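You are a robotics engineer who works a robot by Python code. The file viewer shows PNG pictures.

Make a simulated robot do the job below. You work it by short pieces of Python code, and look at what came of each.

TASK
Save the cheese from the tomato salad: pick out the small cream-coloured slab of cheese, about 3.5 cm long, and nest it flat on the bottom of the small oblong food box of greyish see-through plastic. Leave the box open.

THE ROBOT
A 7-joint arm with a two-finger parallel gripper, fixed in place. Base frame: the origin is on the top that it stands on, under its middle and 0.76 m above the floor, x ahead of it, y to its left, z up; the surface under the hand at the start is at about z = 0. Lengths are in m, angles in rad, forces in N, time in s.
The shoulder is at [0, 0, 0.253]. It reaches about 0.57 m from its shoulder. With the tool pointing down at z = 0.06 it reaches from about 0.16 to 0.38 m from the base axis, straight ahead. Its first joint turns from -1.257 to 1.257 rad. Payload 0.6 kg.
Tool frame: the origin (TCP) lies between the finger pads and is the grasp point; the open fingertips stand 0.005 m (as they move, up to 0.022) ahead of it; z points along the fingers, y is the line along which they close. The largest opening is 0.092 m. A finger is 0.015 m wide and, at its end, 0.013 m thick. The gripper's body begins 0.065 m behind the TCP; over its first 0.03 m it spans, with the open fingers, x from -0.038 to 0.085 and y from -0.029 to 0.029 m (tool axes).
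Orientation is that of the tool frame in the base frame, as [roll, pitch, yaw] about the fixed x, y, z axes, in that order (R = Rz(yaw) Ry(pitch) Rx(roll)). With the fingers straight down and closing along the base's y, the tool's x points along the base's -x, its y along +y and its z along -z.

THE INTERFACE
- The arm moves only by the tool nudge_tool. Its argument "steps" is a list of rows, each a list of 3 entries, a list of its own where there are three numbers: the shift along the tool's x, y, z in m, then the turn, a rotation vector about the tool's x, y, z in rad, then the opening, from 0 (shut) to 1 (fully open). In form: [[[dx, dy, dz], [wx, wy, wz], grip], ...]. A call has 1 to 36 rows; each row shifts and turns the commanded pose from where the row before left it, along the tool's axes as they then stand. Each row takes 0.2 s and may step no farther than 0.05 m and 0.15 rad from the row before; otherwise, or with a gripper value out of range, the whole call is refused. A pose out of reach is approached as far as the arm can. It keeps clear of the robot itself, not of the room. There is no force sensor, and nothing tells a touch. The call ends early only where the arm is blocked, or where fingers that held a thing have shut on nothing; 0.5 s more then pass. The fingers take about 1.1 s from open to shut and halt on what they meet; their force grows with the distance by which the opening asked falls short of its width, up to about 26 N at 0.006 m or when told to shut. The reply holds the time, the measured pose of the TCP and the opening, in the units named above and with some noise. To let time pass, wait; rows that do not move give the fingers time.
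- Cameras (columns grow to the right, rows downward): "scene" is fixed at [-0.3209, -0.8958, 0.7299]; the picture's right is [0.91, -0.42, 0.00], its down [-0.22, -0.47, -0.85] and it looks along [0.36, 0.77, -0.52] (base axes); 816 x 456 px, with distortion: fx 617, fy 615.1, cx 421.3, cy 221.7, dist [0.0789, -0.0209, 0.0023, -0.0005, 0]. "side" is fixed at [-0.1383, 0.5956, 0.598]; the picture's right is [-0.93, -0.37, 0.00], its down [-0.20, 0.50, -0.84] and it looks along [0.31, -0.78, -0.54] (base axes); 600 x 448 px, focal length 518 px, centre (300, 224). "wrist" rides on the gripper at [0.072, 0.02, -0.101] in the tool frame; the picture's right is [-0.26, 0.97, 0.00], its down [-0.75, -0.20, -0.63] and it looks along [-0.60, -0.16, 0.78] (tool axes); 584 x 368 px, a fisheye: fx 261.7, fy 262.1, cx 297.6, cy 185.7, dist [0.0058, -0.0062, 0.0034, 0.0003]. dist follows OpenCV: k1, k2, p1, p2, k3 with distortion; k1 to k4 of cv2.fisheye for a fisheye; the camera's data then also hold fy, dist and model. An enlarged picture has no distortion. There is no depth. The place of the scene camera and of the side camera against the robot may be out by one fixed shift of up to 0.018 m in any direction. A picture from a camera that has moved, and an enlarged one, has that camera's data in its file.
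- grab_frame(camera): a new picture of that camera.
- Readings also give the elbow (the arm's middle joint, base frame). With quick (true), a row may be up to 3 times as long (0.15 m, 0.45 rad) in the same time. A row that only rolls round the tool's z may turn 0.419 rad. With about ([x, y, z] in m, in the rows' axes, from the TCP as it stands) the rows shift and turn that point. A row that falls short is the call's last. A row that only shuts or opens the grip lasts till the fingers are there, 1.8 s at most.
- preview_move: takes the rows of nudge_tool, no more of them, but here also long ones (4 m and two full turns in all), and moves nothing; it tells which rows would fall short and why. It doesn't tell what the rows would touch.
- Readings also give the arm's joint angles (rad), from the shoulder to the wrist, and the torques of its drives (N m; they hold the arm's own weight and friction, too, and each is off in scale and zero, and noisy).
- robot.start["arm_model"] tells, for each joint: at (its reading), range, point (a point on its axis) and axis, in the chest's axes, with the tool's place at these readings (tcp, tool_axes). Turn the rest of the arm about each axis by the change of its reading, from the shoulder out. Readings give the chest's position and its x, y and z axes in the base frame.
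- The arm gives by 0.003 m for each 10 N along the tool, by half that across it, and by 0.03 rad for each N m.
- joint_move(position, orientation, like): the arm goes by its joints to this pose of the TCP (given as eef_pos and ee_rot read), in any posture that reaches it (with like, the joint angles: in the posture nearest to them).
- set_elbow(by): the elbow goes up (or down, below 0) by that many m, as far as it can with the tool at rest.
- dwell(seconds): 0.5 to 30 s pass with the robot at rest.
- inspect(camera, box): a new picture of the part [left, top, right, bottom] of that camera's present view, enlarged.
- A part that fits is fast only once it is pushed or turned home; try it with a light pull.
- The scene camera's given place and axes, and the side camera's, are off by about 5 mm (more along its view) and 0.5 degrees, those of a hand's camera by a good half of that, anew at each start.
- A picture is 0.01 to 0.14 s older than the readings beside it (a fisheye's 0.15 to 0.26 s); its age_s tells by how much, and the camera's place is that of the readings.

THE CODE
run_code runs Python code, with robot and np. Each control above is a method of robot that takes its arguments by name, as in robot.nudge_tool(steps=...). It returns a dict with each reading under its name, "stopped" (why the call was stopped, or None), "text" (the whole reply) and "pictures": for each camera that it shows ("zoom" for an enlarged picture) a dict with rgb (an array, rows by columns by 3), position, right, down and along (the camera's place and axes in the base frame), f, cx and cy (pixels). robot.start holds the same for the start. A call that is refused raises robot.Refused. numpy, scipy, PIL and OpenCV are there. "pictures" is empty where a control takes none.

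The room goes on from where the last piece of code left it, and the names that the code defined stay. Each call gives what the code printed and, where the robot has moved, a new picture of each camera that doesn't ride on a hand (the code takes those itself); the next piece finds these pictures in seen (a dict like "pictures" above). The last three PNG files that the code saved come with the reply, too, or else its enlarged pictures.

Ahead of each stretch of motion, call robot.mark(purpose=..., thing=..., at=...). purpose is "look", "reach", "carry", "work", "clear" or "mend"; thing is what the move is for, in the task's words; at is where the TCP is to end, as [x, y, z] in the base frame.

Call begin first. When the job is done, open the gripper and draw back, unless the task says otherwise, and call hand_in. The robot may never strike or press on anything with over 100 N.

Request:
begin()

```text
The code runs in /workdir/runs/start0.
clock: 0.0
eef_pos: [0.1972, -0.1673, 0.2853]
ee_rot: [-3.141, 0.0, 3.141]
width: 0.0919
joint angles: [0.709, 0.265, 0.003, 1.215, -0.01, 1.66, -0.695]
joint torques: [-0.11, -3.76, -0.16, -2.15, -0.03, 0.07, 0.0]
elbow: [0.056, -0.0449, 0.4318]
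chest position: [0.0001, 0.0003, 0.2531]
chest axes: [[1.0, 0.0002, 0.0], [-0.0002, 1.0, 0.0], [0.0, 0.0, 1.0]]
at 0 s; pictures: scene, side
```

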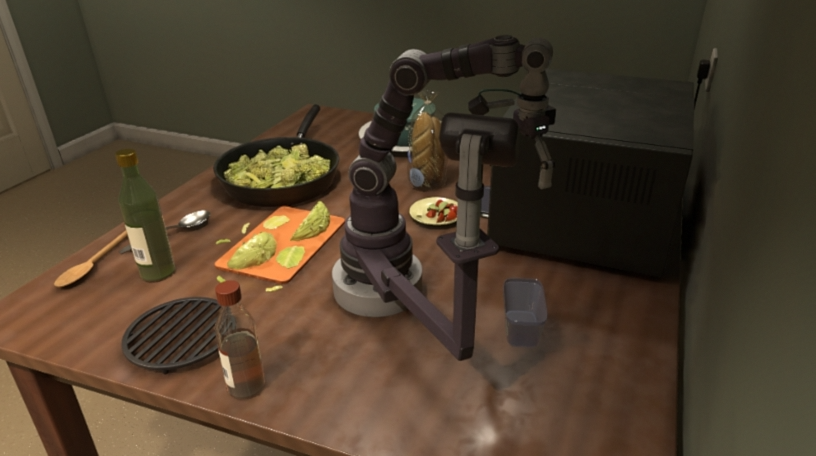

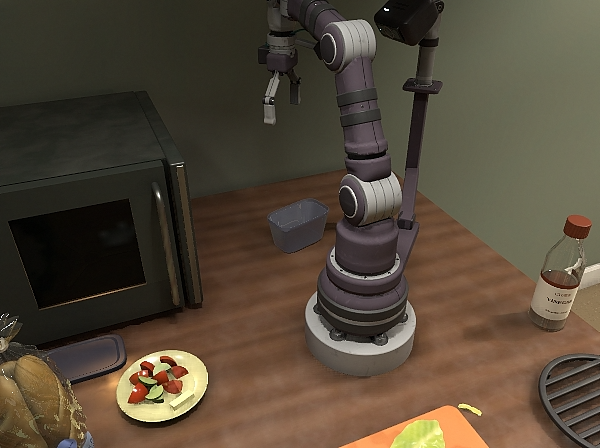

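```python
from PIL import Image
print(robot.start.keys())
print(robot.start["arm_model"])
a=robot.inspect(camera="side",box=[105,335,225,425])
b=robot.inspect(camera="side",box=[245,185,345,260])
c=robot.grab_frame(camera="wrist")
for n,r in (("a",a),("b",b),("c",c)):
    for k,p in r["pictures"].items():
        print(n,k,{kk:(v if kk!='rgb' else v.shape) for kk,v in p.items()})
        Image.fromarray(p['rgb']).save(n+".png")
```

```text
dict_keys(['stopped', 'text', 'clock', 'eef_pos', 'ee_rot', 'width', 'joint angles', 'joint torques', 'elbow', 'chest position', 'chest axes', 'pictures', 'arm_model'])
{'at': [0.70773, 0.26599, 0.00314, 1.21545, -0.01065, 1.65998, -0.69412], 'range': [[-1.20428, 1.20428], [-1.46608, 2.05949], [-2.56563, 2.56563], [0.03491, 2.56563], [-1.46608, 1.46608], [-2.00713, 2.00713], [-3.00197, 3.00197]], 'point': [[0.0, 0.0, -0.103], [0.0, 0.0, 0.0], [0.0114, -0.0097, 0.055], [0.0546, -0.0466, 0.1774], [0.1614, -0.1375, 0.2127], [0.1975, -0.1675, 0.2169], [0.1975, -0.1675, 0.1589]], 'axis': [[0.0, 0.0, -1.0], [0.6501, 0.7598, 0.0], [0.1997, -0.1709, 0.9648], [0.6478, 0.7618, 0.0008], [0.0685, -0.0572, -0.996], [0.6396, 0.7687, -0.0001], [0.0001, -0.0002, -1.0]], 'slides': [False, False, False, False, False, False, False], 'tcp': [0.1975, -0.1676, 0.0329], 'tool_axes': [[-1.0, -0.0001, -0.0001], [-0.0001, 1.0, -0.0002], [0.0001, -0.0002, -1.0]]}
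a zoom {'position': array([-0.1383,  0.5956,  0.598 ]), 'right': array([-0.929 , -0.3701,  0.    ]), 'down': array([-0.1992,  0.5001, -0.8427]), 'along': array([ 0.3119, -0.7829, -0.5384]), 'f': 2577.5, 'cx': 972.0, 'cy': -552.5, 'age_s': 0.092, 'rgb': (448, 600, 3)}
b zoom {'position': array([-0.1383,  0.5956,  0.598 ]), 'right': array([-0.929 , -0.3701,  0.    ]), 'down': array([-0.1992,  0.5001, -0.8427]), 'along': array([ 0.3119, -0.7829, -0.5384]), 'f': 3093.0, 'cx': 329.9, 'cy': 233.0, 'age_s': 0.092, 'rgb': (448, 600, 3)}
c wrist {'position': array([ 0.1252, -0.1489,  0.3873]), 'right': array([ 2.625e-01,  9.650e-01, -2.000e-04]), 'down': array([ 0.7533, -0.2048,  0.6249]), 'along': array([ 0.603 , -0.1642, -0.7807]), 'f': 261.7, 'cx': 297.6, 'cy': 185.7, 'fy': 262.1, 'dist': array([ 0.0058, -0.0062,  0.0034,  0.0003]), 'model': 'fisheye', 'age_s': 0.199, 'rgb': (368, 584, 3)}
at 0 s; pictures: a.png, b.png, c.png
```

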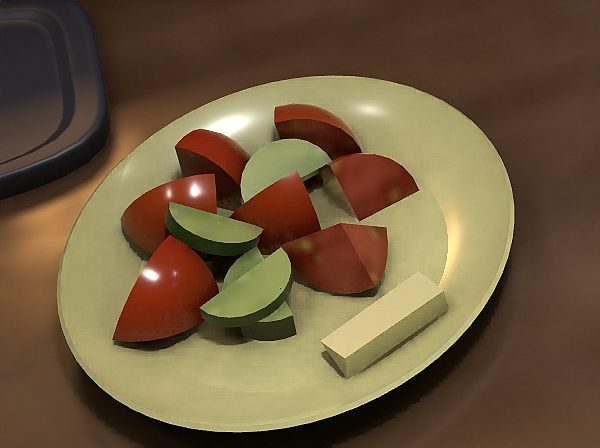

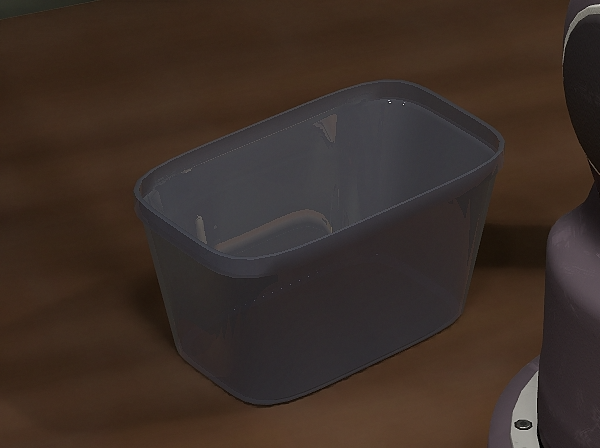

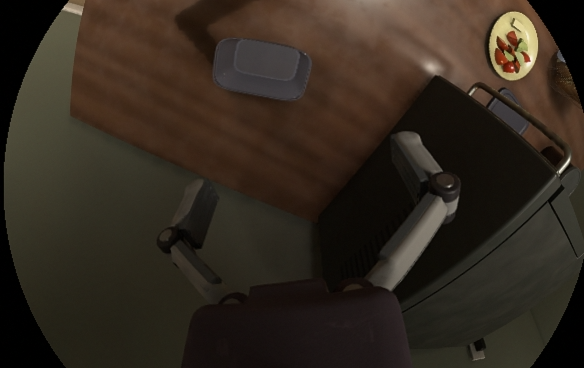

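```python
Z={}
Z['side_plate']=a['pictures']['zoom'];Z['side_box']=b['pictures']['zoom'];W0=c['pictures']['wrist']
def zoom(name,cam,box):
    r=robot.inspect(camera=cam,box=box);p=r['pictures']['zoom'];Z[name]=p
    Image.fromarray(p['rgb']).save(name+'.png')
    print(name,{kk:(v if kk!='rgb' else v.shape) for kk,v in p.items()})
    return p
zoom('sc_plate','scene',[395,187,480,235])
zoom('sc_box','scene',[455,270,595,350])
zoom('w_box','wrist',[200,28,325,108]);
```

```text
sc_plate {'position': array([-0.3209, -0.8958,  0.7299]), 'right': array([ 0.9064, -0.4223,  0.    ]), 'down': array([-0.2213, -0.475 , -0.8517]), 'along': array([ 0.3597,  0.7721, -0.524 ]), 'f': 5805.0, 'cx': 255.9, 'cy': 327.2, 'age_s': 0.081, 'rgb': (453, 816, 3)}
sc_box {'position': array([-0.3209, -0.8958,  0.7299]), 'right': array([ 0.9064, -0.4223,  0.    ]), 'down': array([-0.2213, -0.475 , -0.8517]), 'along': array([ 0.3597,  0.7721, -0.524 ]), 'f': 3490.2, 'cx': -175.2, 'cy': -271.8, 'age_s': 0.081, 'rgb': (453, 816, 3)}
w_box {'position': array([ 0.1252, -0.1489,  0.3873]), 'right': array([ 2.625e-01,  9.650e-01, -2.000e-04]), 'down': array([ 0.7533, -0.2048,  0.6249]), 'along': array([ 0.603 , -0.1642, -0.7807]), 'f': 1025.7, 'cx': 461.2, 'cy': 820.8, 'age_s': 0.199, 'rgb': (584, 584, 3)}
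at 0 s; pictures: sc_plate.png, sc_box.png, w_box.png
```

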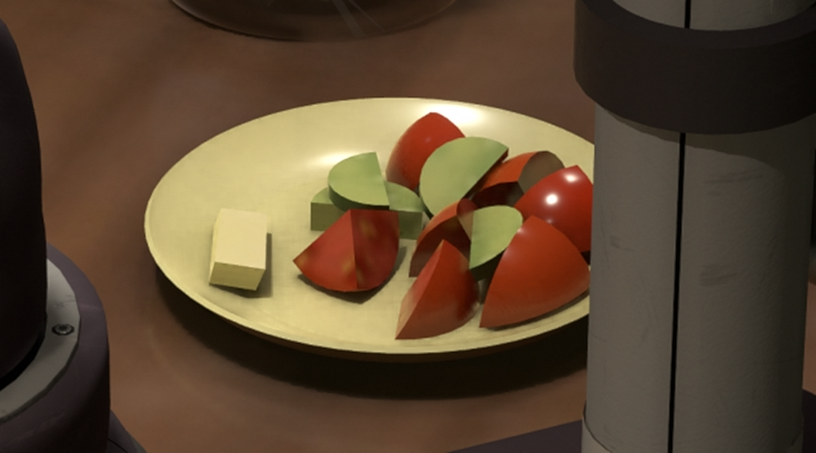

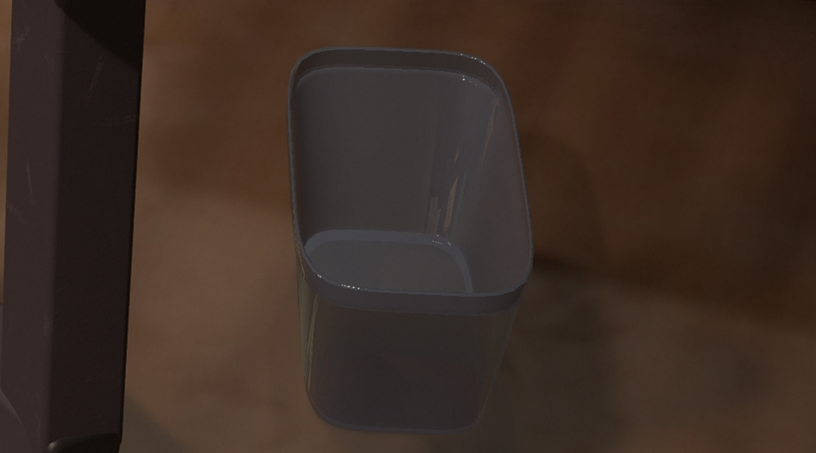

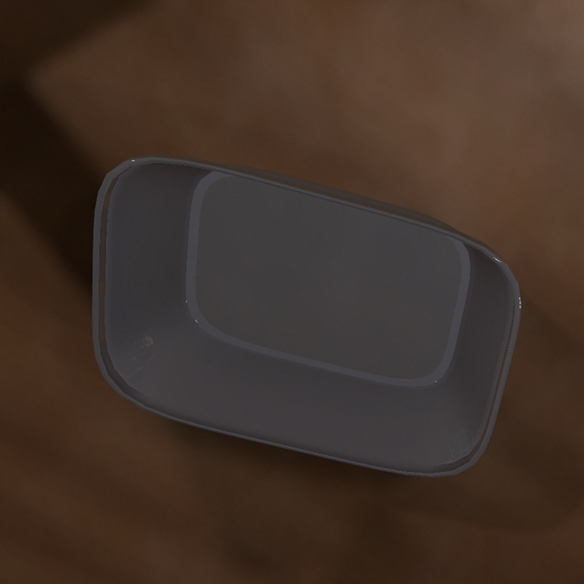

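```python
import cv2
from scipy.spatial.transform import Rotation as Rot
from scipy.optimize import least_squares
np.set_printoptions(precision=4,suppress=True,linewidth=150)
def ray(p,u,v):
    x=(u-p['cx'])/p['f'];y=(v-p['cy'])/p.get('fy',p['f'])
    if 'dist' in p:
        K=np.array([[p['f'],0,p['cx']],[0,p['fy'],p['cy']],[0,0,1]])
        pt=np.array([[[u,v]]],float)
        if p.get('model')=='fisheye': x,y=cv2.fisheye.undistortPoints(pt,K,np.array(p['dist'],float))[0,0]
        else: x,y=cv2.undistortPoints(pt,K,np.array(p['dist'],float))[0,0]
    d=x*np.array(p['right'])+y*np.array(p['down'])+np.array(p['along'])
    return np.array(p['position'],float),d/np.linalg.norm(d)
def onz(p,u,v,z):
    o,d=ray(p,u,v);return o+d*(z-o[2])/d[2]
def tri(*rs):
    A=np.zeros((3,3));b=np.zeros(3)
    for o,d in rs:
        M=np.eye(3)-np.outer(d,d);A+=M;b+=M@o
    X=np.linalg.solve(A,b)
    return X,[round(float(np.linalg.norm(np.cross(X-o,d))),4) for o,d in rs]
def proj(p,X):
    X=np.atleast_2d(X)-np.array(p['position'])
    c=np.stack([X@p['right'],X@p['down'],X@p['along']],1)
    K=np.array([[p['f'],0,p['cx']],[0,p.get('fy',p['f']),p['cy']],[0,0,1]])
    if 'dist' in p:
        if p.get('model')=='fisheye': return cv2.fisheye.projectPoints(c[None],np.zeros(3),np.zeros(3),K,np.array(p['dist'],float))[0][0]
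        return cv2.projectPoints(c,np.zeros(3),np.zeros(3),K,np.array(p['dist'],float))[0][:,0]
    return (c/c[:,2:])[:,:2]*[K[0,0],K[1,1]]+[p['cx'],p['cy']]
S=Z['side_plate'];C=Z['sc_plate']
P={}
for n,s,c_ in (('A',(321,342),(266,212)),('B',(346,359),(218,208)),('C',(444,291),(213,260)),('D',(420,272),(264,269)),('Cb',(447,310),(209,284))):
    P[n],e=tri(ray(S,*s),ray(C,*c_));print(n,P[n],e)
for i,j in ('AB','BC','CD','DA'):print(i,j,np.linalg.norm(P[i]-P[j]))
print(np.linalg.norm(P['C']-P['Cb']))
zoom('w_plate','wrist',[475,5,550,85]);
```

```text
A [0.2042 0.2254 0.0017] [0.0001, 0.0001]
B [0.1931 0.2291 0.0039] [0.0003, 0.0003]
C [0.1788 0.2014 0.0074] [0.0, 0.0]
D [0.1901 0.1964 0.0047] [0.0, 0.0]
Cb [0.1781 0.2021 0.0004] [0.0001, 0.0001]
A B 0.011918811079511522
B C 0.03140567288710594
C D 0.01264689350260598
D A 0.03246016748714061
0.007051621694997903
w_plate {'position': array([ 0.1252, -0.1489,  0.3873]), 'right': array([ 0.2625,  0.965 , -0.0002]), 'down': array([ 0.7533, -0.2048,  0.6249]), 'along': array([ 0.603 , -0.1642, -0.7807]), 'f': 352.0, 'cx': -171.0, 'cy': 754.7, 'age_s': 0.199, 'rgb': (584, 584, 3)}
at 0 s; pictures: w_plate.png
```

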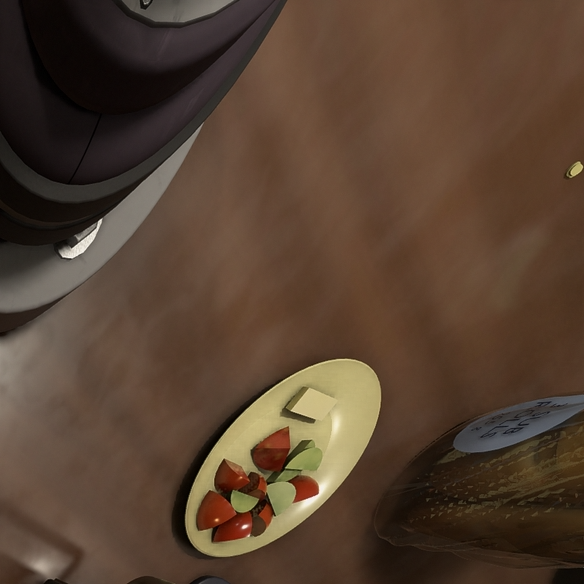

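```python
Wp=Z['w_plate']
for n,uv in (('C',(307,387)),('D',(290,410)),('B',(338,400)),('A',(319,423))):
    o,d=ray(Wp,*uv);v=P[n]-o
    print(n,(v@d)*d-v, onz(Wp,*uv,0.015))
tcp=np.array(robot.start['eef_pos'])
for k in ('scene','side'):
    print(k,proj(robot.start['pictures'][k],[tcp,tcp+[0,.046,-.005],tcp+[0,-.046,-.005],[0,0,0],[0,0,0.253]]))
zoom('sc_grip','scene',[480,90,600,200]);zoom('side_grip','side',[225,30,345,135]);zoom('side_base','side',[280,250,440,385]);
```

```text
C [-0.0084  0.0059  0.0046] [0.17   0.2043 0.015 ]
D [-0.0082  0.007   0.0053] [0.1811 0.1986 0.015 ]
B [-0.0081  0.0069  0.0057] [0.1842 0.2305 0.015 ]
A [-0.0073  0.0066  0.0053] [0.1955 0.224  0.015 ]
scene [[523.287  170.2493]
 [507.6607 161.5624]
 [539.5424 185.4126]
 [375.8608 286.5494]
 [370.2165 169.1023]]
side [[282.549  114.0197]
 [271.3215 126.4802]
 [292.9901 107.9984]
 [357.2678 335.1874]
 [368.4891 198.1707]]
sc_grip {'position': array([-0.3209, -0.8958,  0.7299]), 'right': array([ 0.9064, -0.4223,  0.    ]), 'down': array([-0.2213, -0.475 , -0.8517]), 'along': array([ 0.3597,  0.7721, -0.524 ]), 'f': 2540.0, 'cx': -78.3, 'cy': 542.3, 'age_s': 0.081, 'rgb': (453, 816, 3)}
side_grip {'position': array([-0.1383,  0.5956,  0.598 ]), 'right': array([-0.929 , -0.3701,  0.    ]), 'down': array([-0.1992,  0.5001, -0.8427]), 'along': array([ 0.3119, -0.7829, -0.5384]), 'f': 2209.3, 'cx': 364.0, 'cy': 827.7, 'age_s': 0.092, 'rgb': (448, 600, 3)}
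side_base {'position': array([-0.1383,  0.5956,  0.598 ]), 'right': array([-0.929 , -0.3701,  0.    ]), 'down': array([-0.1992,  0.5001, -0.8427]), 'along': array([ 0.3119, -0.7829, -0.5384]), 'f': 1718.4, 'cx': 100.9, 'cy': -86.3, 'age_s': 0.092, 'rgb': (448, 600, 3)}
at 0 s; pictures: sc_grip.png, side_grip.png, side_base.png
```

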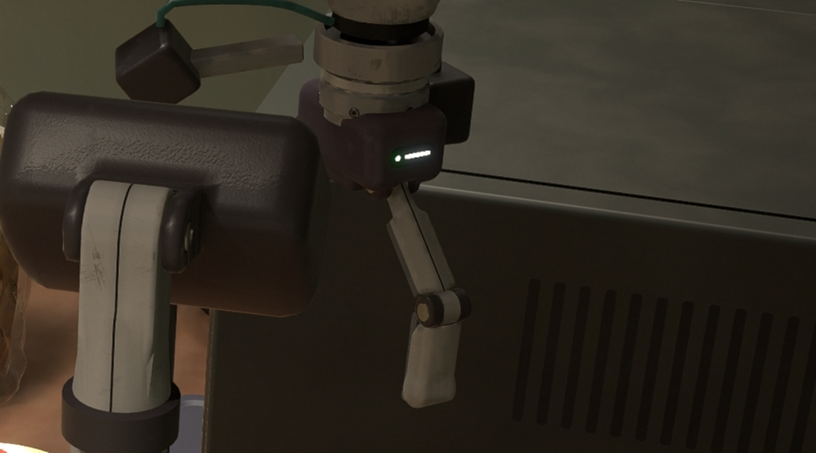

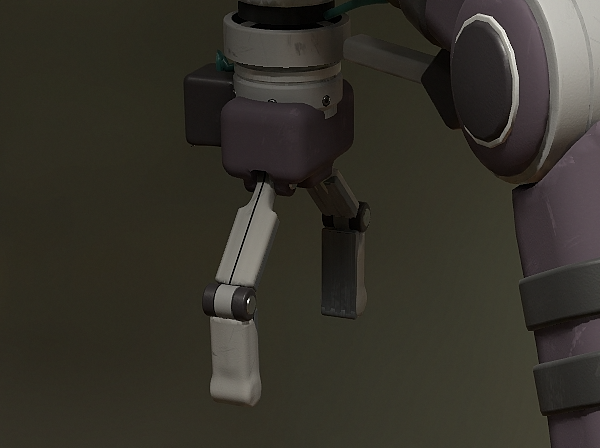

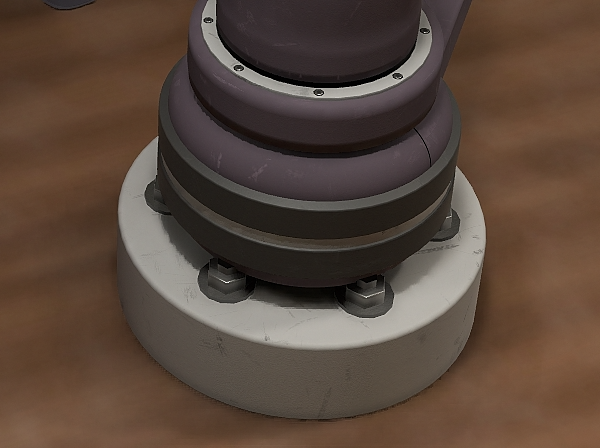

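```python
def shifted(p,s):
    q=dict(p);q['position']=np.array(p['position'])+s;return q
def rr_sd(X,c,th,a,b,r):
    d=(X[:,:2]-c)@np.array([[np.cos(th),-np.sin(th)],[np.sin(th),np.cos(th)]])
    q=np.abs(d)-[a-r,b-r]
    return np.linalg.norm(np.maximum(q,0),axis=1)+np.minimum(q.max(1),0)-r
rim={'side_box':[(134,190),(146,174),(200,150),(280,116),(360,84),(388,80),(420,86),(460,109),(497,132),(504,146),(495,160),(430,190),(350,227),(280,253),(245,259),(215,253),(175,228),(143,205)],
'sc_box':[(289,85),(298,61),(325,48),(400,49),(465,53),(495,68),(508,95),(522,170),(533,255),(525,284),(490,295),(420,294),(350,288),(315,272),(299,240),(292,160)],
'w_box':[(135,157),(108,172),(95,205),(92,280),(94,345),(107,379),(140,405),(250,441),(400,473),(445,476),(475,461),(492,435),(512,360),(522,305),(516,276),(497,258),(400,217),(300,188),(200,162)]}
bot={'side_box':[(182,357),(215,384),(245,402),(270,405),(300,397),(380,362),(445,329),(461,315)],
'sc_box':[(312,408),(330,425),(360,431),(430,433),(465,429),(484,415)]}
basetop=[(118,205),(122,240),(150,287),(200,323),(260,344),(330,349),(400,335),(450,303),(480,260),(485,225),(474,188),(135,160)]
basebot=[(128,320),(160,365),(210,398),(270,416),(320,419),(380,411),(430,385),(462,350)]
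def res(x,show=False):
    s=x[:3];c=x[3:5];th,a,b,r,h,a2,b2,r2,Rb,hb=x[5:15];r_=[]
    for k,pts in rim.items():
        p=Z[k] if k[0]=='w' else shifted(Z[k],s)
        e=rr_sd(np.array([onz(p,*q,h) for q in pts]),c,th,a,b,r);r_+=list(e)
        if show:print(k,e)
    for k,pts in bot.items():
        p=shifted(Z[k],s)
        e=rr_sd(np.array([onz(p,*q,0.001) for q in pts]),c,th,a2,b2,r2);r_+=list(e)
        if show:print(k,e)
    p=shifted(Z['side_base'],s)
    e=[np.linalg.norm(onz(p,*q,hb)[:2])-Rb for q in basetop]+[np.linalg.norm(onz(p,*q,0)[:2])-Rb for q in basebot];r_+=e
    if show:print('base',np.array(e))
    for n,uv in (('C',(307,387)),('D',(290,410)),('B',(338,400)),('A',(319,423))):
        o,d=ray(Wp,*uv);v=P[n]+s-o;r_+=list((v@d)*d-v)
        if show:print(n,(v@d)*d-v)
    o,d=ray(shifted(Z['side_grip'],s),338,317);v=tcp+[0,-.046,-.005]-o;r_+=list((v@d)*d-v)
    if show:print('tip',(v@d)*d-v)
    return np.array(r_)
o=least_squares(res,[0,0,0,.15,-.22,.9,.055,.035,.015,.06,.04,.025,.012,.08,.04]);print(o.x);res(o.x,True);fit=o.x
```

```text
[-0.0026  0.0071  0.0036  0.1863 -0.2108  1.0478  0.0587  0.0328 -2.2181  0.0678  0.045   0.0247 -0.0109  0.0873  0.0432]
side_box [-0.0013 -0.001   0.0004  0.0016  0.0018 -0.0021  0.001   0.0017  0.0015 -0.0027  0.      0.0012  0.0026  0.0008 -0.0033  0.0005  0.0018  0.0018]
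sc_box [ 0.0015 -0.0016 -0.0014  0.0001 -0.0002 -0.0025  0.0005  0.0018  0.0017 -0.0017 -0.0012  0.0001 -0.0008 -0.0037  0.0005  0.0016]
w_box [-0.002  -0.0004  0.0026  0.0027  0.0016 -0.0025  0.0001  0.0024  0.0003 -0.0024 -0.003  -0.     -0.0002 -0.0017 -0.0035 -0.0005  0.0023  0.0021
  0.0012]
side_box [ 0.0014  0.002   0.0003 -0.0017  0.0009  0.0017  0.0002 -0.0006]
sc_box [-0.     -0.002  -0.0001 -0.0011 -0.0036  0.0026]
base [-0.0033 -0.0026 -0.0011 -0.0003  0.0003  0.0003  0.0007  0.      0.0009  0.0017  0.0021 -0.0036 -0.0031 -0.0012  0.0002  0.0009  0.0011  0.0026
  0.0022  0.0022]
C [-0.0056  0.0002 -0.0005]
D [-0.0054  0.0012  0.0003]
B [-0.0052  0.0014  0.0006]
A [-0.0044  0.001   0.0002]
tip [-0.0004 -0.0027  0.0067]
at 0 s; pictures: none, as the robot has not moved
```

```python
def corr(p,s,w):
    q=dict(p);q['position']=np.array(p['position'])+s;R=Rot.from_rotvec(w)
    for k in('right','down','along'):q[k]=R.apply(p[k])
    return q
def camfix(x,k,p=None):
    p=Z[k] if p is None else p
    if k.startswith('side'):return corr(p,x[:3]+x[15:18],x[18:21])
    if k.startswith('sc'):return corr(p,x[:3]+x[21:24],x[24:27])
    return corr(p,x[27:30],x[30:33])
ch={'A':((321,342),(266,212),(319,423)),'B':((346,359),(218,208),(338,400)),'C':((444,291),(213,260),(307,387)),'D':((420,272),(264,269),(290,410)),'Cb':((447,310),(209,284),(302,385))}
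def res(x,show=False):
    c=x[3:5];th,a,b,r,h,a2,b2,r2,Rb,hb=x[5:15];r_=[]
    for k,pts in rim.items():
        p=camfix(x,k)
        e=rr_sd(np.array([onz(p,*q,h) for q in pts]),c,th,a,b,r);r_+=list(e/0.0007)
        if show:print(k,e)
    for k,pts in bot.items():
        p=camfix(x,k)
        e=rr_sd(np.array([onz(p,*q,0.001) for q in pts]),c,th,a2,b2,r2);r_+=list(e/0.001)
        if show:print(k,e)
    p=camfix(x,'side_base')
    e=np.array([np.linalg.norm(onz(p,*q,hb)[:2])-Rb for q in basetop]+[np.linalg.norm(onz(p,*q,0)[:2])-Rb for q in basebot]);r_+=list(e/0.0015)
    if show:print('base',np.array(e))
    for n,uvs in ch.items():
        rs=[ray(camfix(x,k),*uv) for k,uv in zip(('side_plate','sc_plate','w_plate'),uvs)]
        X,e=tri(*rs)
        for o,d in rs: r_+=list(np.cross(X-o,d)/0.0007)
        if show:print(n,X,e);P[n]=X
    o,d=ray(camfix(x,'side_grip'),338,317);v=tcp+[0,-.046,-.005]-o;r_+=list(((v@d)*d-v)/0.002)
    if show:print('tip',(v@d)*d-v)
    r_+=list(x[:3]/0.01)+list(x[15:18]/0.004)+list(x[18:21]/0.006)+list(x[21:24]/0.004)+list(x[24:27]/0.006)+list(x[27:30]/0.002)+list(x[30:33]/0.004)
    return np.array(r_)
x0=np.r_[[0,0,0,.186,-.21,1.05,.06,.035,.015,.068,.045,.025,.012,.087,.043],np.zeros(18)]
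lo=np.full(33,-np.inf);lo[8]=lo[12]=0.004
o=least_squares(res,x0,bounds=(lo,np.inf),x_scale=0.01);print(o.x);res(o.x,True);fit=o.x
```

```text
[-0.0016 -0.0029 -0.0041  0.1876 -0.2111  1.0623  0.0599  0.0342  0.0196  0.0654  0.0477  0.027   0.0151  0.0851  0.0434  0.0004 -0.001  -0.0023
 -0.0004 -0.0026  0.0033 -0.0006  0.0006  0.0017  0.0071 -0.0022  0.0039  0.0018  0.0005 -0.0021  0.0012 -0.002  -0.0026]
side_box [ 0.0006 -0.0005 -0.0009 -0.0001 -0.      0.0004 -0.0001 -0.0004 -0.0001  0.0004 -0.     -0.0003  0.0007 -0.0012 -0.0002 -0.0002  0.0001  0.    ]
sc_box [ 0.0001 -0.0003 -0.0002 -0.0005  0.0004  0.0002 -0.0005  0.0004 -0.0002  0.0008 -0.0004 -0.0001 -0.0004 -0.     -0.      0.0006]
w_box [-0.0004  0.0004  0.0001  0.0003 -0.0002  0.0002 -0.0008  0.0013  0.0001 -0.0003 -0.      0.0001  0.0002  0.0002  0.0005 -0.001   0.0002  0.0005
  0.0001]
side_box [ 0.0001  0.0003 -0.0001 -0.0003 -0.0004  0.0007 -0.0004 -0.0002]
sc_box [ 0.0002  0.0009  0.0002 -0.0005 -0.0006  0.0001]
base [-0.0003 -0.0001  0.0006  0.0007  0.0006 -0.0001 -0.0003 -0.0014 -0.0007  0.0002  0.0009 -0.0004 -0.001  -0.0002  0.0002  0.0001 -0.0002  0.0008
  0.0003  0.0002]
A [0.1994 0.2299 0.0084] [0.0005, 0.0003, 0.0006]
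B [0.188  0.2337 0.0108] [0.0001, 0.0003, 0.0003]
C [0.1738 0.2059 0.0135] [0.0003, 0.0004, 0.0006]
D [0.1851 0.2014 0.0112] [0.0001, 0.0003, 0.0002]
Cb [0.1728 0.207  0.007 ] [0.0005, 0.0004, 0.0007]
tip [-0.0003 -0.001   0.0023]
at 0 s; pictures: none, as the robot has not moved
```

```python
SD=camfix(fit,'side',robot.start['pictures']['side']);SC=camfix(fit,'sc',robot.start['pictures']['scene']);WW=camfix(fit,'w',W0)
print('mw bottom front corner',onz(SD,201,307,0),onz(SC,490,252,0),onz(WW,436,76,0))
print('mw bottom front',onz(SD,40,347,0),'rear',onz(SC,678,280,0),onz(WW,318,222,0))
print('top rear',tri(ray(SD,146,91),ray(SC,693,150)))
for z in(.22,.24,.26):print(z,onz(SD,183,163,z),onz(SD,0,186,z),onz(WW,570,170,z))
print('bag top',tri(ray(SD,10,318),ray(SC,430,95)),'bag bottom',onz(SC,425,190,0))
print('mast head',tri(ray(SD,405,15),ray(SC,478,138)))
zoom('side_mw','side',[0,80,300,448]);zoom('side_ch','side',[145,365,225,425]);zoom('sc_mid','scene',[380,70,620,260]);
```

```text
mw bottom front corner [0.2666 0.0365 0.    ] [0.2592 0.0212 0.    ] [0.2678 0.0431 0.    ]
mw bottom front [0.4504 0.2093 0.    ] rear [ 0.5414 -0.2149  0.    ] [ 0.5333 -0.2141  0.    ]
top rear (array([ 0.5038, -0.2056,  0.2763]), [0.0044, 0.0044])
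0.22 [ 0.3267 -0.0509  0.22  ] [0.5407 0.1195 0.22  ] [0.3203 0.1455 0.22  ]
0.24 [ 0.3016 -0.0163  0.24  ] [0.5041 0.1449 0.24  ] [0.2969 0.1099 0.24  ]
0.26 [0.2765 0.0183 0.26  ] [0.4675 0.1704 0.26  ] [0.2735 0.0744 0.26  ]
bag top (array([0.2712, 0.344 , 0.238 ]), [0.0004, 0.0004]) bag bottom [0.2521 0.329  0.    ]
mast head (array([ 0.0331, -0.2926,  0.4257]), [0.0015, 0.0015])
side_mw {'position': array([-0.1383,  0.5956,  0.598 ]), 'right': array([-0.929 , -0.3701,  0.    ]), 'down': array([-0.1992,  0.5001, -0.8427]), 'along': array([ 0.3119, -0.7829, -0.5384]), 'f': 630.4, 'cx': 365.2, 'cy': 175.3, 'age_s': 0.092, 'rgb': (448, 600, 3)}
side_ch {'position': array([-0.1383,  0.5956,  0.598 ]), 'right': array([-0.929 , -0.3701,  0.    ]), 'down': array([-0.1992,  0.5001, -0.8427]), 'along': array([ 0.3119, -0.7829, -0.5384]), 'f': 3866.3, 'cx': 1158.7, 'cy': -1052.8, 'age_s': 0.092, 'rgb': (448, 600, 3)}
sc_mid {'position': array([-0.3209, -0.8958,  0.7299]), 'right': array([ 0.9064, -0.4223,  0.    ]), 'down': array([-0.2213, -0.475 , -0.8517]), 'along': array([ 0.3597,  0.7721, -0.524 ]), 'f': 1469.4, 'cx': 222.2, 'cy': 361.0, 'age_s': 0.081, 'rgb': (453, 816, 3)}
at 0 s; pictures: side_mw.png, side_ch.png, sc_mid.png
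```

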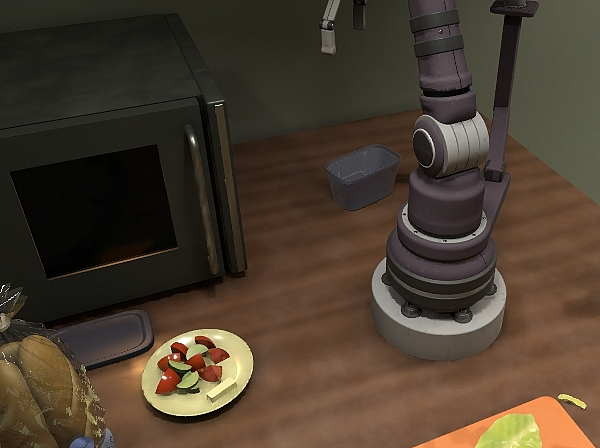

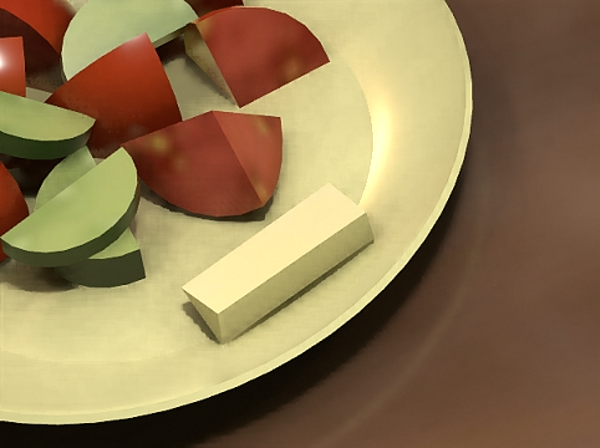

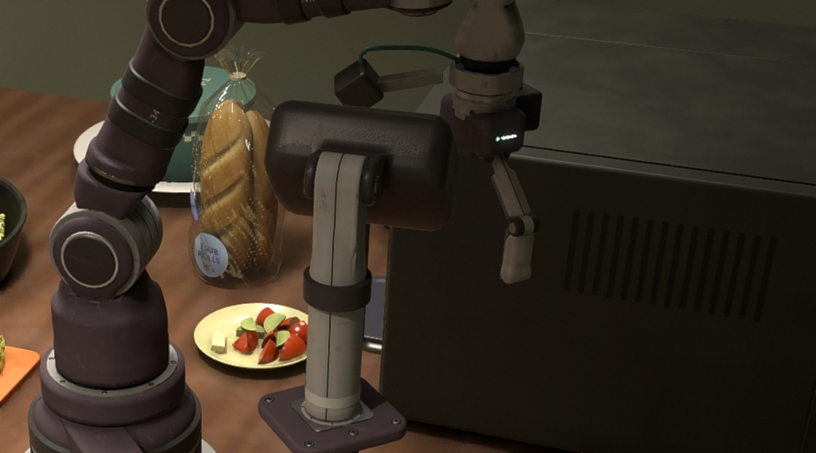

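```python
print('handle',tri(ray(WW,477,85),ray(camfix(fit,'side_mw'),213,272)),tri(ray(WW,568,152),ray(camfix(fit,'side_mw'),190,132)))
Sp,Cp,Wq=[camfix(fit,k) for k in('side_plate','sc_plate','w_plate')]
prim=[(Sp,[(57,295),(75,222),(130,153),(200,108),(270,82),(340,75),(420,90),(480,130),(514,210),(495,290),(440,358),(360,408),(240,432),(150,417),(80,363)]),
(Cp,[(145,220),(170,167),(240,122),(320,102),(400,97),(480,105),(560,129),(170,277),(240,325),(320,347),(400,354),(480,347),(570,323)]),
(Wq,[(345,358),(372,369),(381,397),(367,445),(325,500),(270,541),(220,557),(194,546),(186,515),(202,465),(245,412),(300,371)])]
def rp(x):return np.array([np.linalg.norm(onz(p,*q,x[2])[:2]-x[:2])-x[3] for p,l in prim for q in l])
o=least_squares(rp,[.225,.197,.012,.06]);print('plate',o.x,np.abs(o.fun).max());plate=o.x
print('tomato',tri(ray(Sp,377,286),ray(Cp,293,261)),tri(ray(Sp,342,223),ray(Cp,351,210)),tri(ray(Sp,387,227),ray(Cp,358,290)))
print('cuc',tri(ray(Sp,294,316),ray(Cp,311,203)),tri(ray(Sp,296,334),ray(Cp,311,229)))
print('back box',tri(ray(camfix(fit,'side_grip'),184,78),ray(camfix(fit,'sc_grip'),462,66)))
for n in P:print(n,np.linalg.norm(P[n][:2]-plate[:2]))
zoom('sc_ch','scene',[405,198,445,222]);zoom('side_ch2','side',[163,385,203,415]);zoom('side_fing','side',[255,65,320,130]);
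```

```text
handle (array([0.273 , 0.092 , 0.0503]), [0.0012, 0.0012]) (array([0.2715, 0.0871, 0.2478]), [0.0068, 0.0068])
plate [0.2241 0.2067 0.0125 0.0626] 0.0014688286675001716
tomato (array([0.1958, 0.2074, 0.0074]), [0.0001, 0.0001]) (array([0.2088, 0.2018, 0.0215]), [0.0001, 0.0001]) (array([0.2045, 0.1885, 0.0073]), [0.0001, 0.0001])
cuc (array([0.2097, 0.2265, 0.0103]), [0.0001, 0.0001]) (array([0.21  , 0.2268, 0.0028]), [0.0001, 0.0001])
back box (array([ 0.237 , -0.1625,  0.3874]), [0.0015, 0.0015])
A 0.03389092060116591
B 0.04508302232382943
C 0.05022585523535305
D 0.03936535241419781
Cb 0.051249955143680914
sc_ch {'position': array([-0.3209, -0.8958,  0.7299]), 'right': array([ 0.9064, -0.4223,  0.    ]), 'down': array([-0.2213, -0.475 , -0.8517]), 'along': array([ 0.3597,  0.7721, -0.524 ]), 'f': 9566.0, 'cx': 350.5, 'cy': 407.9, 'age_s': 0.081, 'rgb': (453, 816, 3)}
side_ch2 {'position': array([-0.1383,  0.5956,  0.598 ]), 'right': array([-0.929 , -0.3701,  0.    ]), 'down': array([-0.1992,  0.5001, -0.8427]), 'along': array([ 0.3119, -0.7829, -0.5384]), 'f': 7732.6, 'cx': 2047.2, 'cy': -2404.3, 'age_s': 0.092, 'rgb': (448, 600, 3)}
side_fing {'position': array([-0.1383,  0.5956,  0.598 ]), 'right': array([-0.929 , -0.3701,  0.    ]), 'down': array([-0.1992,  0.5001, -0.8427]), 'along': array([ 0.3119, -0.7829, -0.5384]), 'f': 3568.9, 'cx': 386.2, 'cy': 1095.9, 'age_s': 0.092, 'rgb': (448, 600, 3)}
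at 0 s; pictures: sc_ch.png, side_ch2.png, side_fing.png
```

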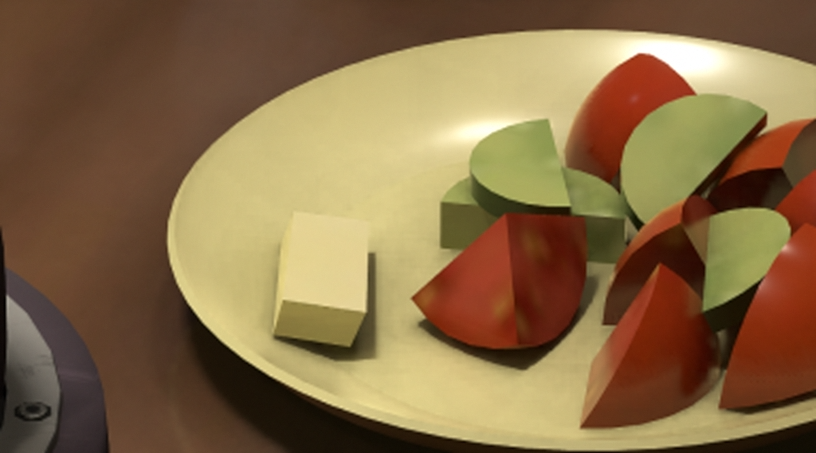

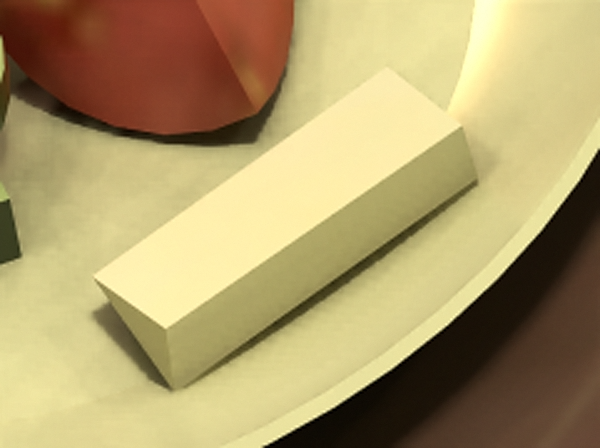

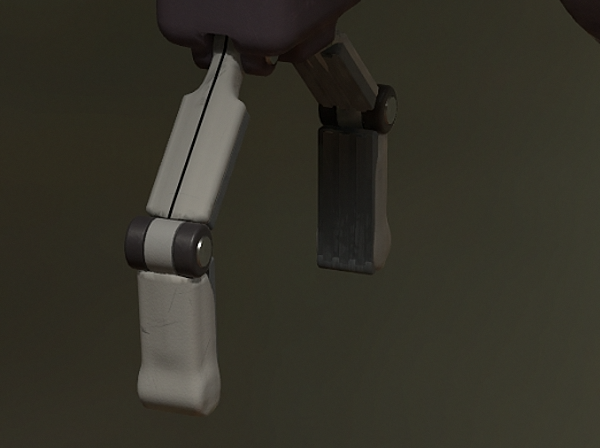

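```python
from scipy.interpolate import CubicSpline, PchipInterpolator
from scipy.spatial.transform import Slerp
S2,C2=camfix(fit,'side_ch2'),camfix(fit,'sc_ch')
ch2={'A':((94,277),(370,221)),'B':((166,329),(293,211)),'C':((462,125),(283,299)),'D':((388,68),(366,311)),'Cb':((478,182),(273,337)),'Bb':((173,390),(282,247))}
Q={}
for n,(s_,c_) in ch2.items():
    Q[n],e=tri(ray(S2,*s_),ray(C2,*c_));print(n,Q[n],e)
def unit(v):return v/np.linalg.norm(v)
u=unit(Q['A']+Q['B']-Q['C']-Q['D']);n_=Q['A']+Q['D']-Q['B']-Q['C'];n_=unit(n_-(n_@u)*u);up=np.cross(n_,u)
ctop=np.mean([Q[k] for k in 'ABCD'],0);print(u,n_,up,ctop)
for k in Q:print(k,(Q[k]-ctop)@np.stack([u,n_,up],1))
Rg=Rot.from_matrix(np.stack([-n_,u,-up],1));print(np.linalg.det(np.stack([-n_,u,-up],1)),Rg.as_euler('xyz'))
cmd={'p':np.array([0.1974,-0.1674,0.2856]),'R':Rot.from_euler('xyz',[np.pi,0,np.pi]),'g':1.0}
def rows_from(ps,Rs,gs):
    p,R=cmd['p'],cmd['R'];rows=[]
    for q,Rq,g in zip(ps,Rs,gs):
        rows.append([R.inv().apply(q-p).tolist(),(R.inv()*Rq).as_rotvec().tolist(),float(g)]);p,R=q,Rq
    return rows
def plan(way,R1,g1,N,rspan=(0,1),gspan=(0,1)):
    pts=np.array([cmd['p']]+[np.array(w,float) for w in way]);t=np.r_[0,np.cumsum(np.linalg.norm(np.diff(pts,axis=0),axis=1))];t/=t[-1]
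    f=PchipInterpolator(t,pts);k=np.arange(1,N+1)/N;s=0.25*k+0.75*(3*k**2-2*k**3)
    sl=Slerp([0,1],Rot.concatenate([cmd['R'],R1]))
    fr=lambda sp:np.clip((s-sp[0])/(sp[1]-sp[0]),0,1)
    return f(s),sl(fr(rspan)),cmd['g']+(g1-cmd['g'])*fr(gspan)
def go(pl):
    r=robot.nudge_tool(steps=rows_from(*pl))
    cmd.update(p=np.array(pl[0][-1]),R=pl[1][-1],g=float(pl[2][-1]))
    print(r['text']);print('cmd',cmd['p'],cmd['R'].as_euler('xyz'),cmd['g']*.092);return r
pre=ctop+up*(0.021+0.030)
pl=plan([[0.188,-0.06,0.275],[0.183,0.05,0.24],[0.19,0.16,0.175],ctop+up*0.095,pre],Rg,0.044/0.092,20,(0.05,0.85),(0.0,0.7))
print(pl[0]);print(robot.preview_move(steps=rows_from(*pl))['text'])
```

```text
A [0.1993 0.2295 0.0082] [0.0001, 0.0001]
B [0.1885 0.2334 0.0106] [0.0, 0.0]
C [0.1743 0.2059 0.0135] [0.0001, 0.0001]
D [0.1855 0.2013 0.0111] [0.0001, 0.0001]
Cb [0.173  0.2066 0.0069] [0.0, 0.0]
Bb [0.1875 0.2349 0.004 ] [0.0003, 0.0003]
[ 0.4456  0.8905 -0.0922] [ 0.8702 -0.455  -0.1887] [ 0.21   -0.0039  0.9777] [0.1869 0.2175 0.0108]
A [ 0.0164  0.0058 -0.    ]
B [ 0.0149 -0.0058  0.    ]
C [-0.0162 -0.0062 -0.    ]
D [-0.0151  0.0062  0.    ]
Cb [-0.0156 -0.0064 -0.0067]
Bb [ 0.0164 -0.006  -0.0066]
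1.0000000000000002 [-3.0476 -0.1899  2.6598]
[[ 0.1965 -0.1586  0.2855]
 [ 0.195  -0.1448  0.285 ]
 [ 0.1933 -0.1267  0.2836]
 [ 0.1913 -0.1049  0.2813]
 [ 0.1893 -0.08    0.278 ]
 [ 0.1876 -0.0527  0.2738]
 [ 0.1858 -0.0234  0.2669]
 [ 0.1841  0.0072  0.2569]
 [ 0.1831  0.0381  0.2449]
 [ 0.1832  0.0687  0.2318]
 [ 0.1845  0.0992  0.2164]
 [ 0.1867  0.128   0.1991]
 [ 0.1892  0.1533  0.1806]
 [ 0.1933  0.1764  0.1611]
 [ 0.2001  0.1987  0.1403]
 [ 0.2053  0.2133  0.1197]
 [ 0.2068  0.2172  0.1007]
 [ 0.2042  0.2173  0.0836]
 [ 0.2004  0.2173  0.0698]
 [ 0.1976  0.2173  0.0607]]
every row is in reach
at 0 s; pictures: scene, side
```

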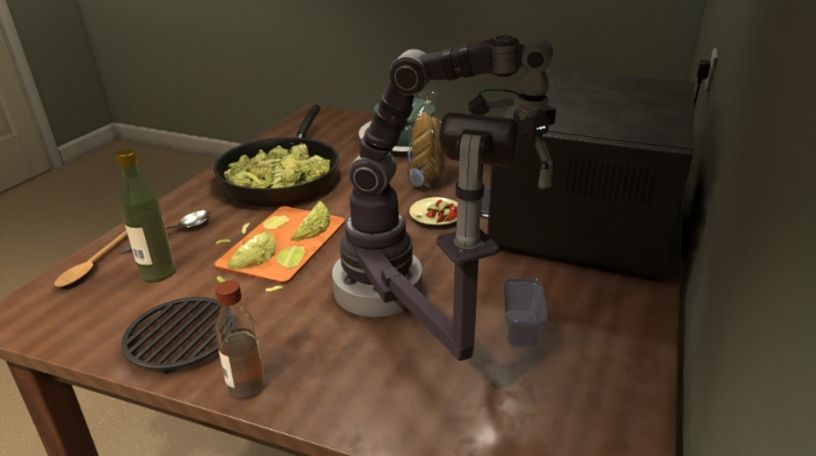

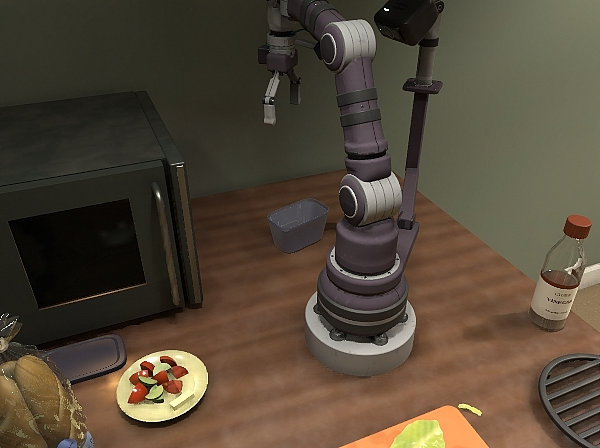

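```python
robot.mark(purpose="reach",thing="slab of cheese",at=(ctop+up*0.016).tolist())
pre=ctop+up*(0.021+0.022)
pl=plan([[0.188,-0.06,0.275],[0.183,0.05,0.24],[0.19,0.16,0.175],ctop+up*0.09,pre],Rg,0.044/0.092,20,(0.25,0.9),(0.0,0.7))
r=go(pl)
W1=robot.grab_frame(camera='wrist')['pictures']['wrist'];Image.fromarray(W1['rgb']).save('w1.png')
print(proj(W1,[ctop,cmd['p']-up*0.021]))
zoom('side_pre','side',[125,340,245,430]);zoom('sc_pre','scene',[385,180,470,228]);
```

```text
clock: 4.5
eef_pos: [0.1952, 0.2167, 0.0539]
ee_rot: [-3.049, -0.188, 2.661]
width: 0.0444
joint angles: [-0.602, 0.942, 0.241, 1.401, 0.08, 0.958, 1.169]
joint torques: [0.23, -5.3, 0.41, -1.54, -0.19, 0.09, -0.01]
elbow: [0.1336, 0.0965, 0.3441]
joints allow a turn about the tool's z of: [2.618, -5.061]
chest position: [0.0001, 0.0003, 0.2531]
chest axes: [[1.0, 0.0, 0.0], [0.0, 1.0, 0.0], [0.0, 0.0, 1.0]]
cmd [0.1959 0.2174 0.0529] [-3.0476 -0.1899  2.6598] 0.04399999999999999
[[298.6866 133.1911]
 [298.9168 151.4406]]
side_pre {'position': array([-0.1383,  0.5956,  0.598 ]), 'right': array([-0.929 , -0.3701,  0.    ]), 'down': array([-0.1992,  0.5001, -0.8427]), 'along': array([ 0.3119, -0.7829, -0.5384]), 'f': 2577.5, 'cx': 872.4, 'cy': -577.4, 'age_s': 0.105, 'rgb': (448, 600, 3)}
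sc_pre {'position': array([-0.3209, -0.8958,  0.7299]), 'right': array([ 0.9064, -0.4223,  0.    ]), 'down': array([-0.2213, -0.475 , -0.8517]), 'along': array([ 0.3597,  0.7721, -0.524 ]), 'f': 5795.1, 'cx': 349.6, 'cy': 393.1, 'age_s': 0.094, 'rgb': (453, 816, 3)}
at 4 s; pictures: scene, side, w1.png, side_pre.png, sc_pre.png
```

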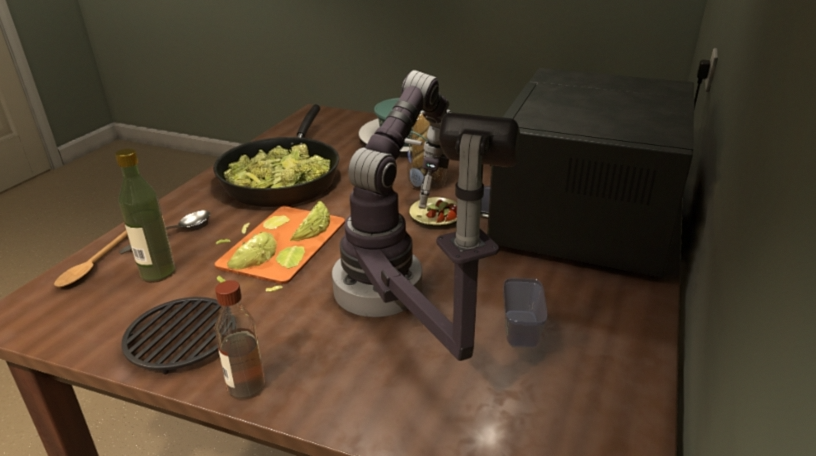

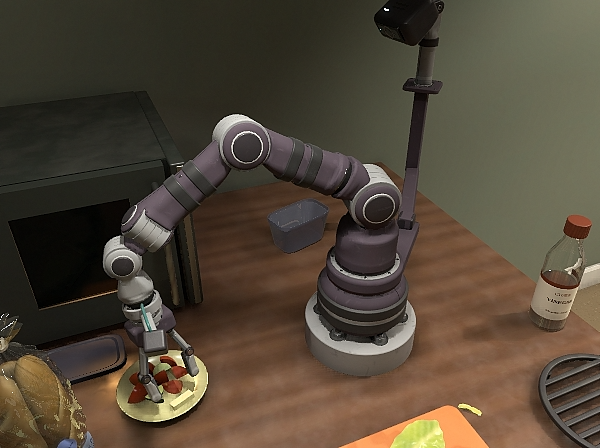

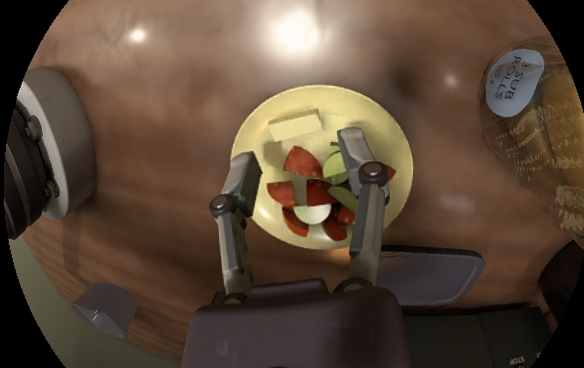

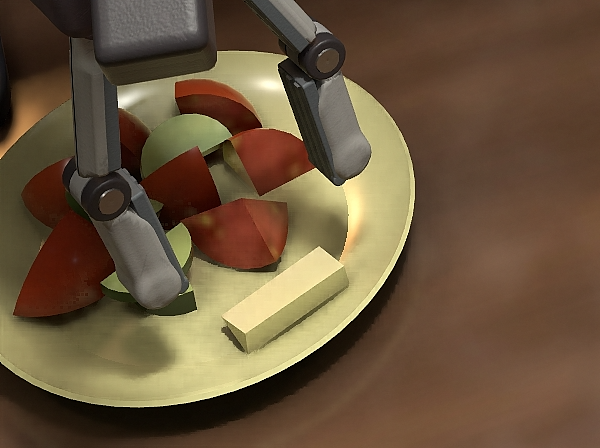

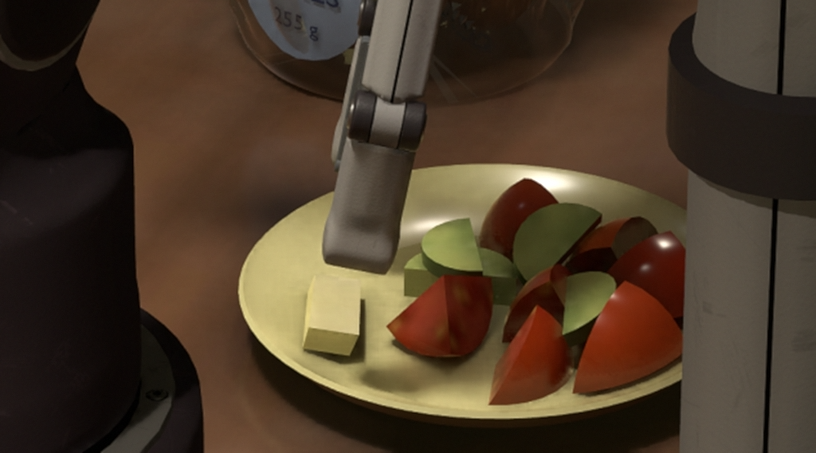

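```python
zoom('w_pre','wrist',[220,85,380,185]);zoom('side_pre2','side',[140,355,215,412]);zoom('sc_pre2','scene',[405,192,445,220]);
```

```text
w_pre {'position': array([0.1628, 0.2664, 0.1651]), 'right': array([ 0.6582,  0.7404, -0.1361]), 'down': array([ 0.6953, -0.5286,  0.487 ]), 'along': array([ 0.2888, -0.4151, -0.8627]), 'f': 878.6, 'cx': 282.4, 'cy': 476.8, 'age_s': 0.212, 'rgb': (584, 584, 3)}
side_pre2 {'position': array([-0.1383,  0.5956,  0.598 ]), 'right': array([-0.929 , -0.3701,  0.    ]), 'down': array([-0.1992,  0.5001, -0.8427]), 'along': array([ 0.3119, -0.7829, -0.5384]), 'f': 4069.8, 'cx': 1262.8, 'cy': -1029.6, 'age_s': 0.105, 'rgb': (448, 600, 3)}
sc_pre2 {'position': array([-0.3209, -0.8958,  0.7299]), 'right': array([ 0.9064, -0.4223,  0.    ]), 'down': array([-0.2213, -0.475 , -0.8517]), 'along': array([ 0.3597,  0.7721, -0.524 ]), 'f': 9566.0, 'cx': 350.5, 'cy': 470.4, 'age_s': 0.094, 'rgb': (453, 816, 3)}
at 4 s; pictures: w_pre.png, side_pre2.png, sc_pre2.png
```

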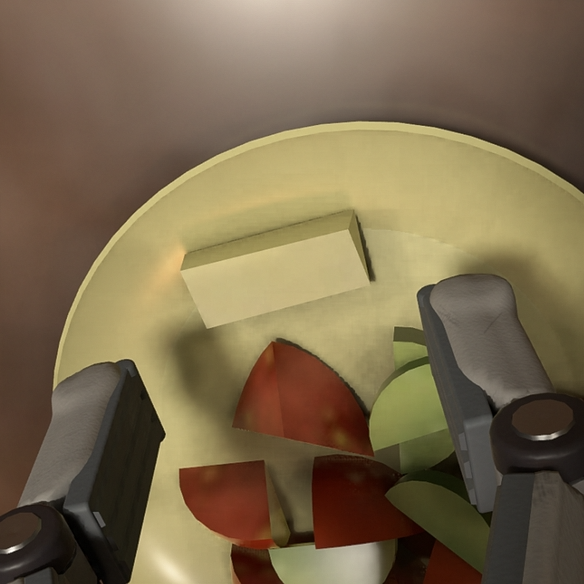

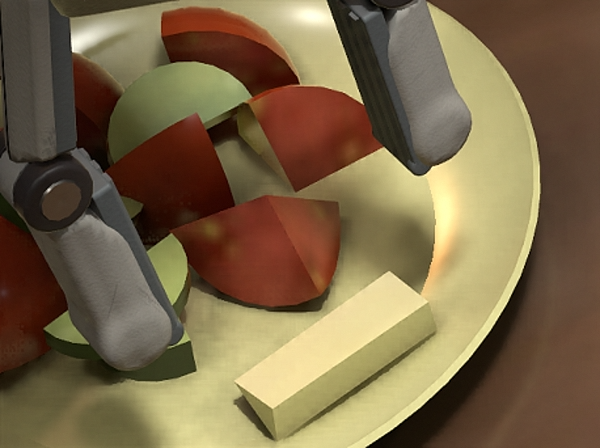

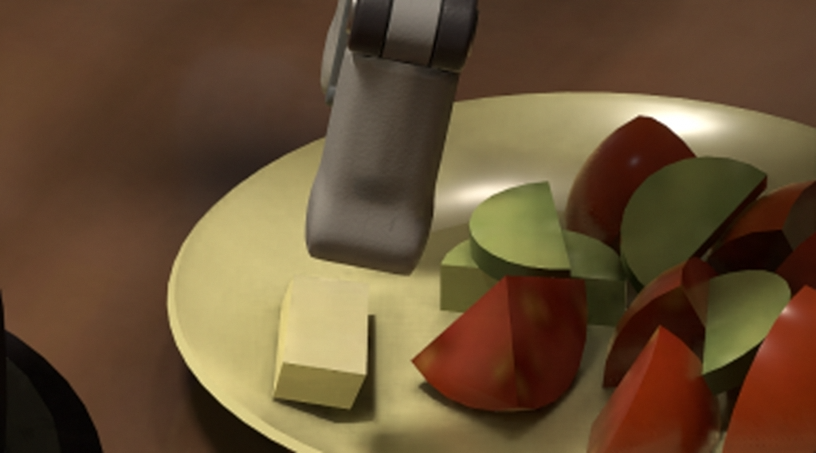

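```python
Wz=Z['w_pre'];S3=camfix(fit,'side_pre2');C3=camfix(fit,'sc_pre2')
Q['T'],_=tri(ray(Sp,377,286),ray(Cp,293,261));Q['K'],_=tri(ray(Sp,294,316),ray(Cp,311,203));Q['Kb'],_=tri(ray(Sp,296,334),ray(Cp,311,229))
wuv={'C':(180,270),'D':(207,328),'A':(369,281),'B':(349,229),'Bb':(354,209),'Cb':(185,254),'T':(275,341),'K':(393,343),'Kb':(394,327)}
wrim=[(54,380),(70,310),(110,238),(180,174),(270,133),(365,121),(450,131),(520,154),(580,190)]
def rw(x):
    p=corr(Wz,x[:3],x[3:6])
    return np.r_[(proj(p,[Q[k] for k in wuv])-list(wuv.values())).ravel()/1.5,[(np.linalg.norm(onz(p,*q,plate[2])[:2]-plate[:2])-plate[3])/0.0005 for q in wrim],x[3:6]/0.005]
o=least_squares(rw,np.zeros(6),x_scale=.001);print(o.x,o.fun);Wc=corr(Wz,o.x[:3],o.x[3:])
Fm=np.stack([u,n_,up],1)
for nm,w,s_ in(('-y,+x',(131,361),(416,173)),('-y,-x',(165,436),(373,136)),('+y,+x',(418,290),(183,337))):
    X,e=tri(ray(Wc,*w),ray(S3,*s_));print(nm,X,e,'in cheese frame',(X-ctop)@Fm)
X,e=tri(ray(C3,312,258),ray(S3,440,164));print('outer',(X-ctop)@Fm,e)
for k in('T','K','Kb'):print(k,(Q[k]-ctop)@Fm)
pm=np.array(r['eef_pos']);print('tcp by wrist cam',(pm+o.x[:3]-ctop)@Fm,'raw',(pm-ctop)@Fm)
print('plate centre',(np.r_[plate[:3]]-ctop)@Fm)
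for q in[(160,280),(250,218),(400,231),(470,247)]:print(np.linalg.norm(onz(Wc,*q,0.003)[:2]-plate[:2]))
```

```text
[ 0.0037 -0.0004  0.0016 -0.     -0.0014 -0.0035] [ 0.445   0.2395  0.4629 -0.4588  0.9295  2.5156 -0.4479 -0.2204 -0.2075  1.1322  1.0348 -0.8445 -3.1207  0.0364 -0.3349 -1.6987  1.0285  0.0449
 -0.1233 -0.1592  0.1167  0.1046  0.0124 -0.54   -0.7    -0.3087 -0.2273 -0.0026 -0.2753 -0.7081]
-y,+x [0.1786 0.1978 0.0361] [0.0003, 0.0003] in cheese frame [-0.0236 -0.003   0.023 ]
-y,-x [0.1928 0.19   0.0314] [0.0004, 0.0004] in cheese frame [-0.0238  0.0138  0.0214]
+y,+x [0.1995 0.2397 0.0311] [0.0005, 0.0005] in cheese frame [ 0.0235 -0.0029  0.0224]
outer [-0.0273 -0.0054  0.0228] [0.0005, 0.0005]
T [-0.0047  0.013  -0.0015]
K [0.0182 0.0158 0.0043]
Kb [ 0.0192  0.0174 -0.003 ]
tcp by wrist cam [0.0001 0.0025 0.0462] raw [-0.001  -0.0005  0.0438]
plate centre [0.0068 0.037  0.0095]
0.051364211578494995
0.04933416549457439
0.04268373482839875
0.04380181837749959
at 4 s; pictures: none, as the robot has not moved
```

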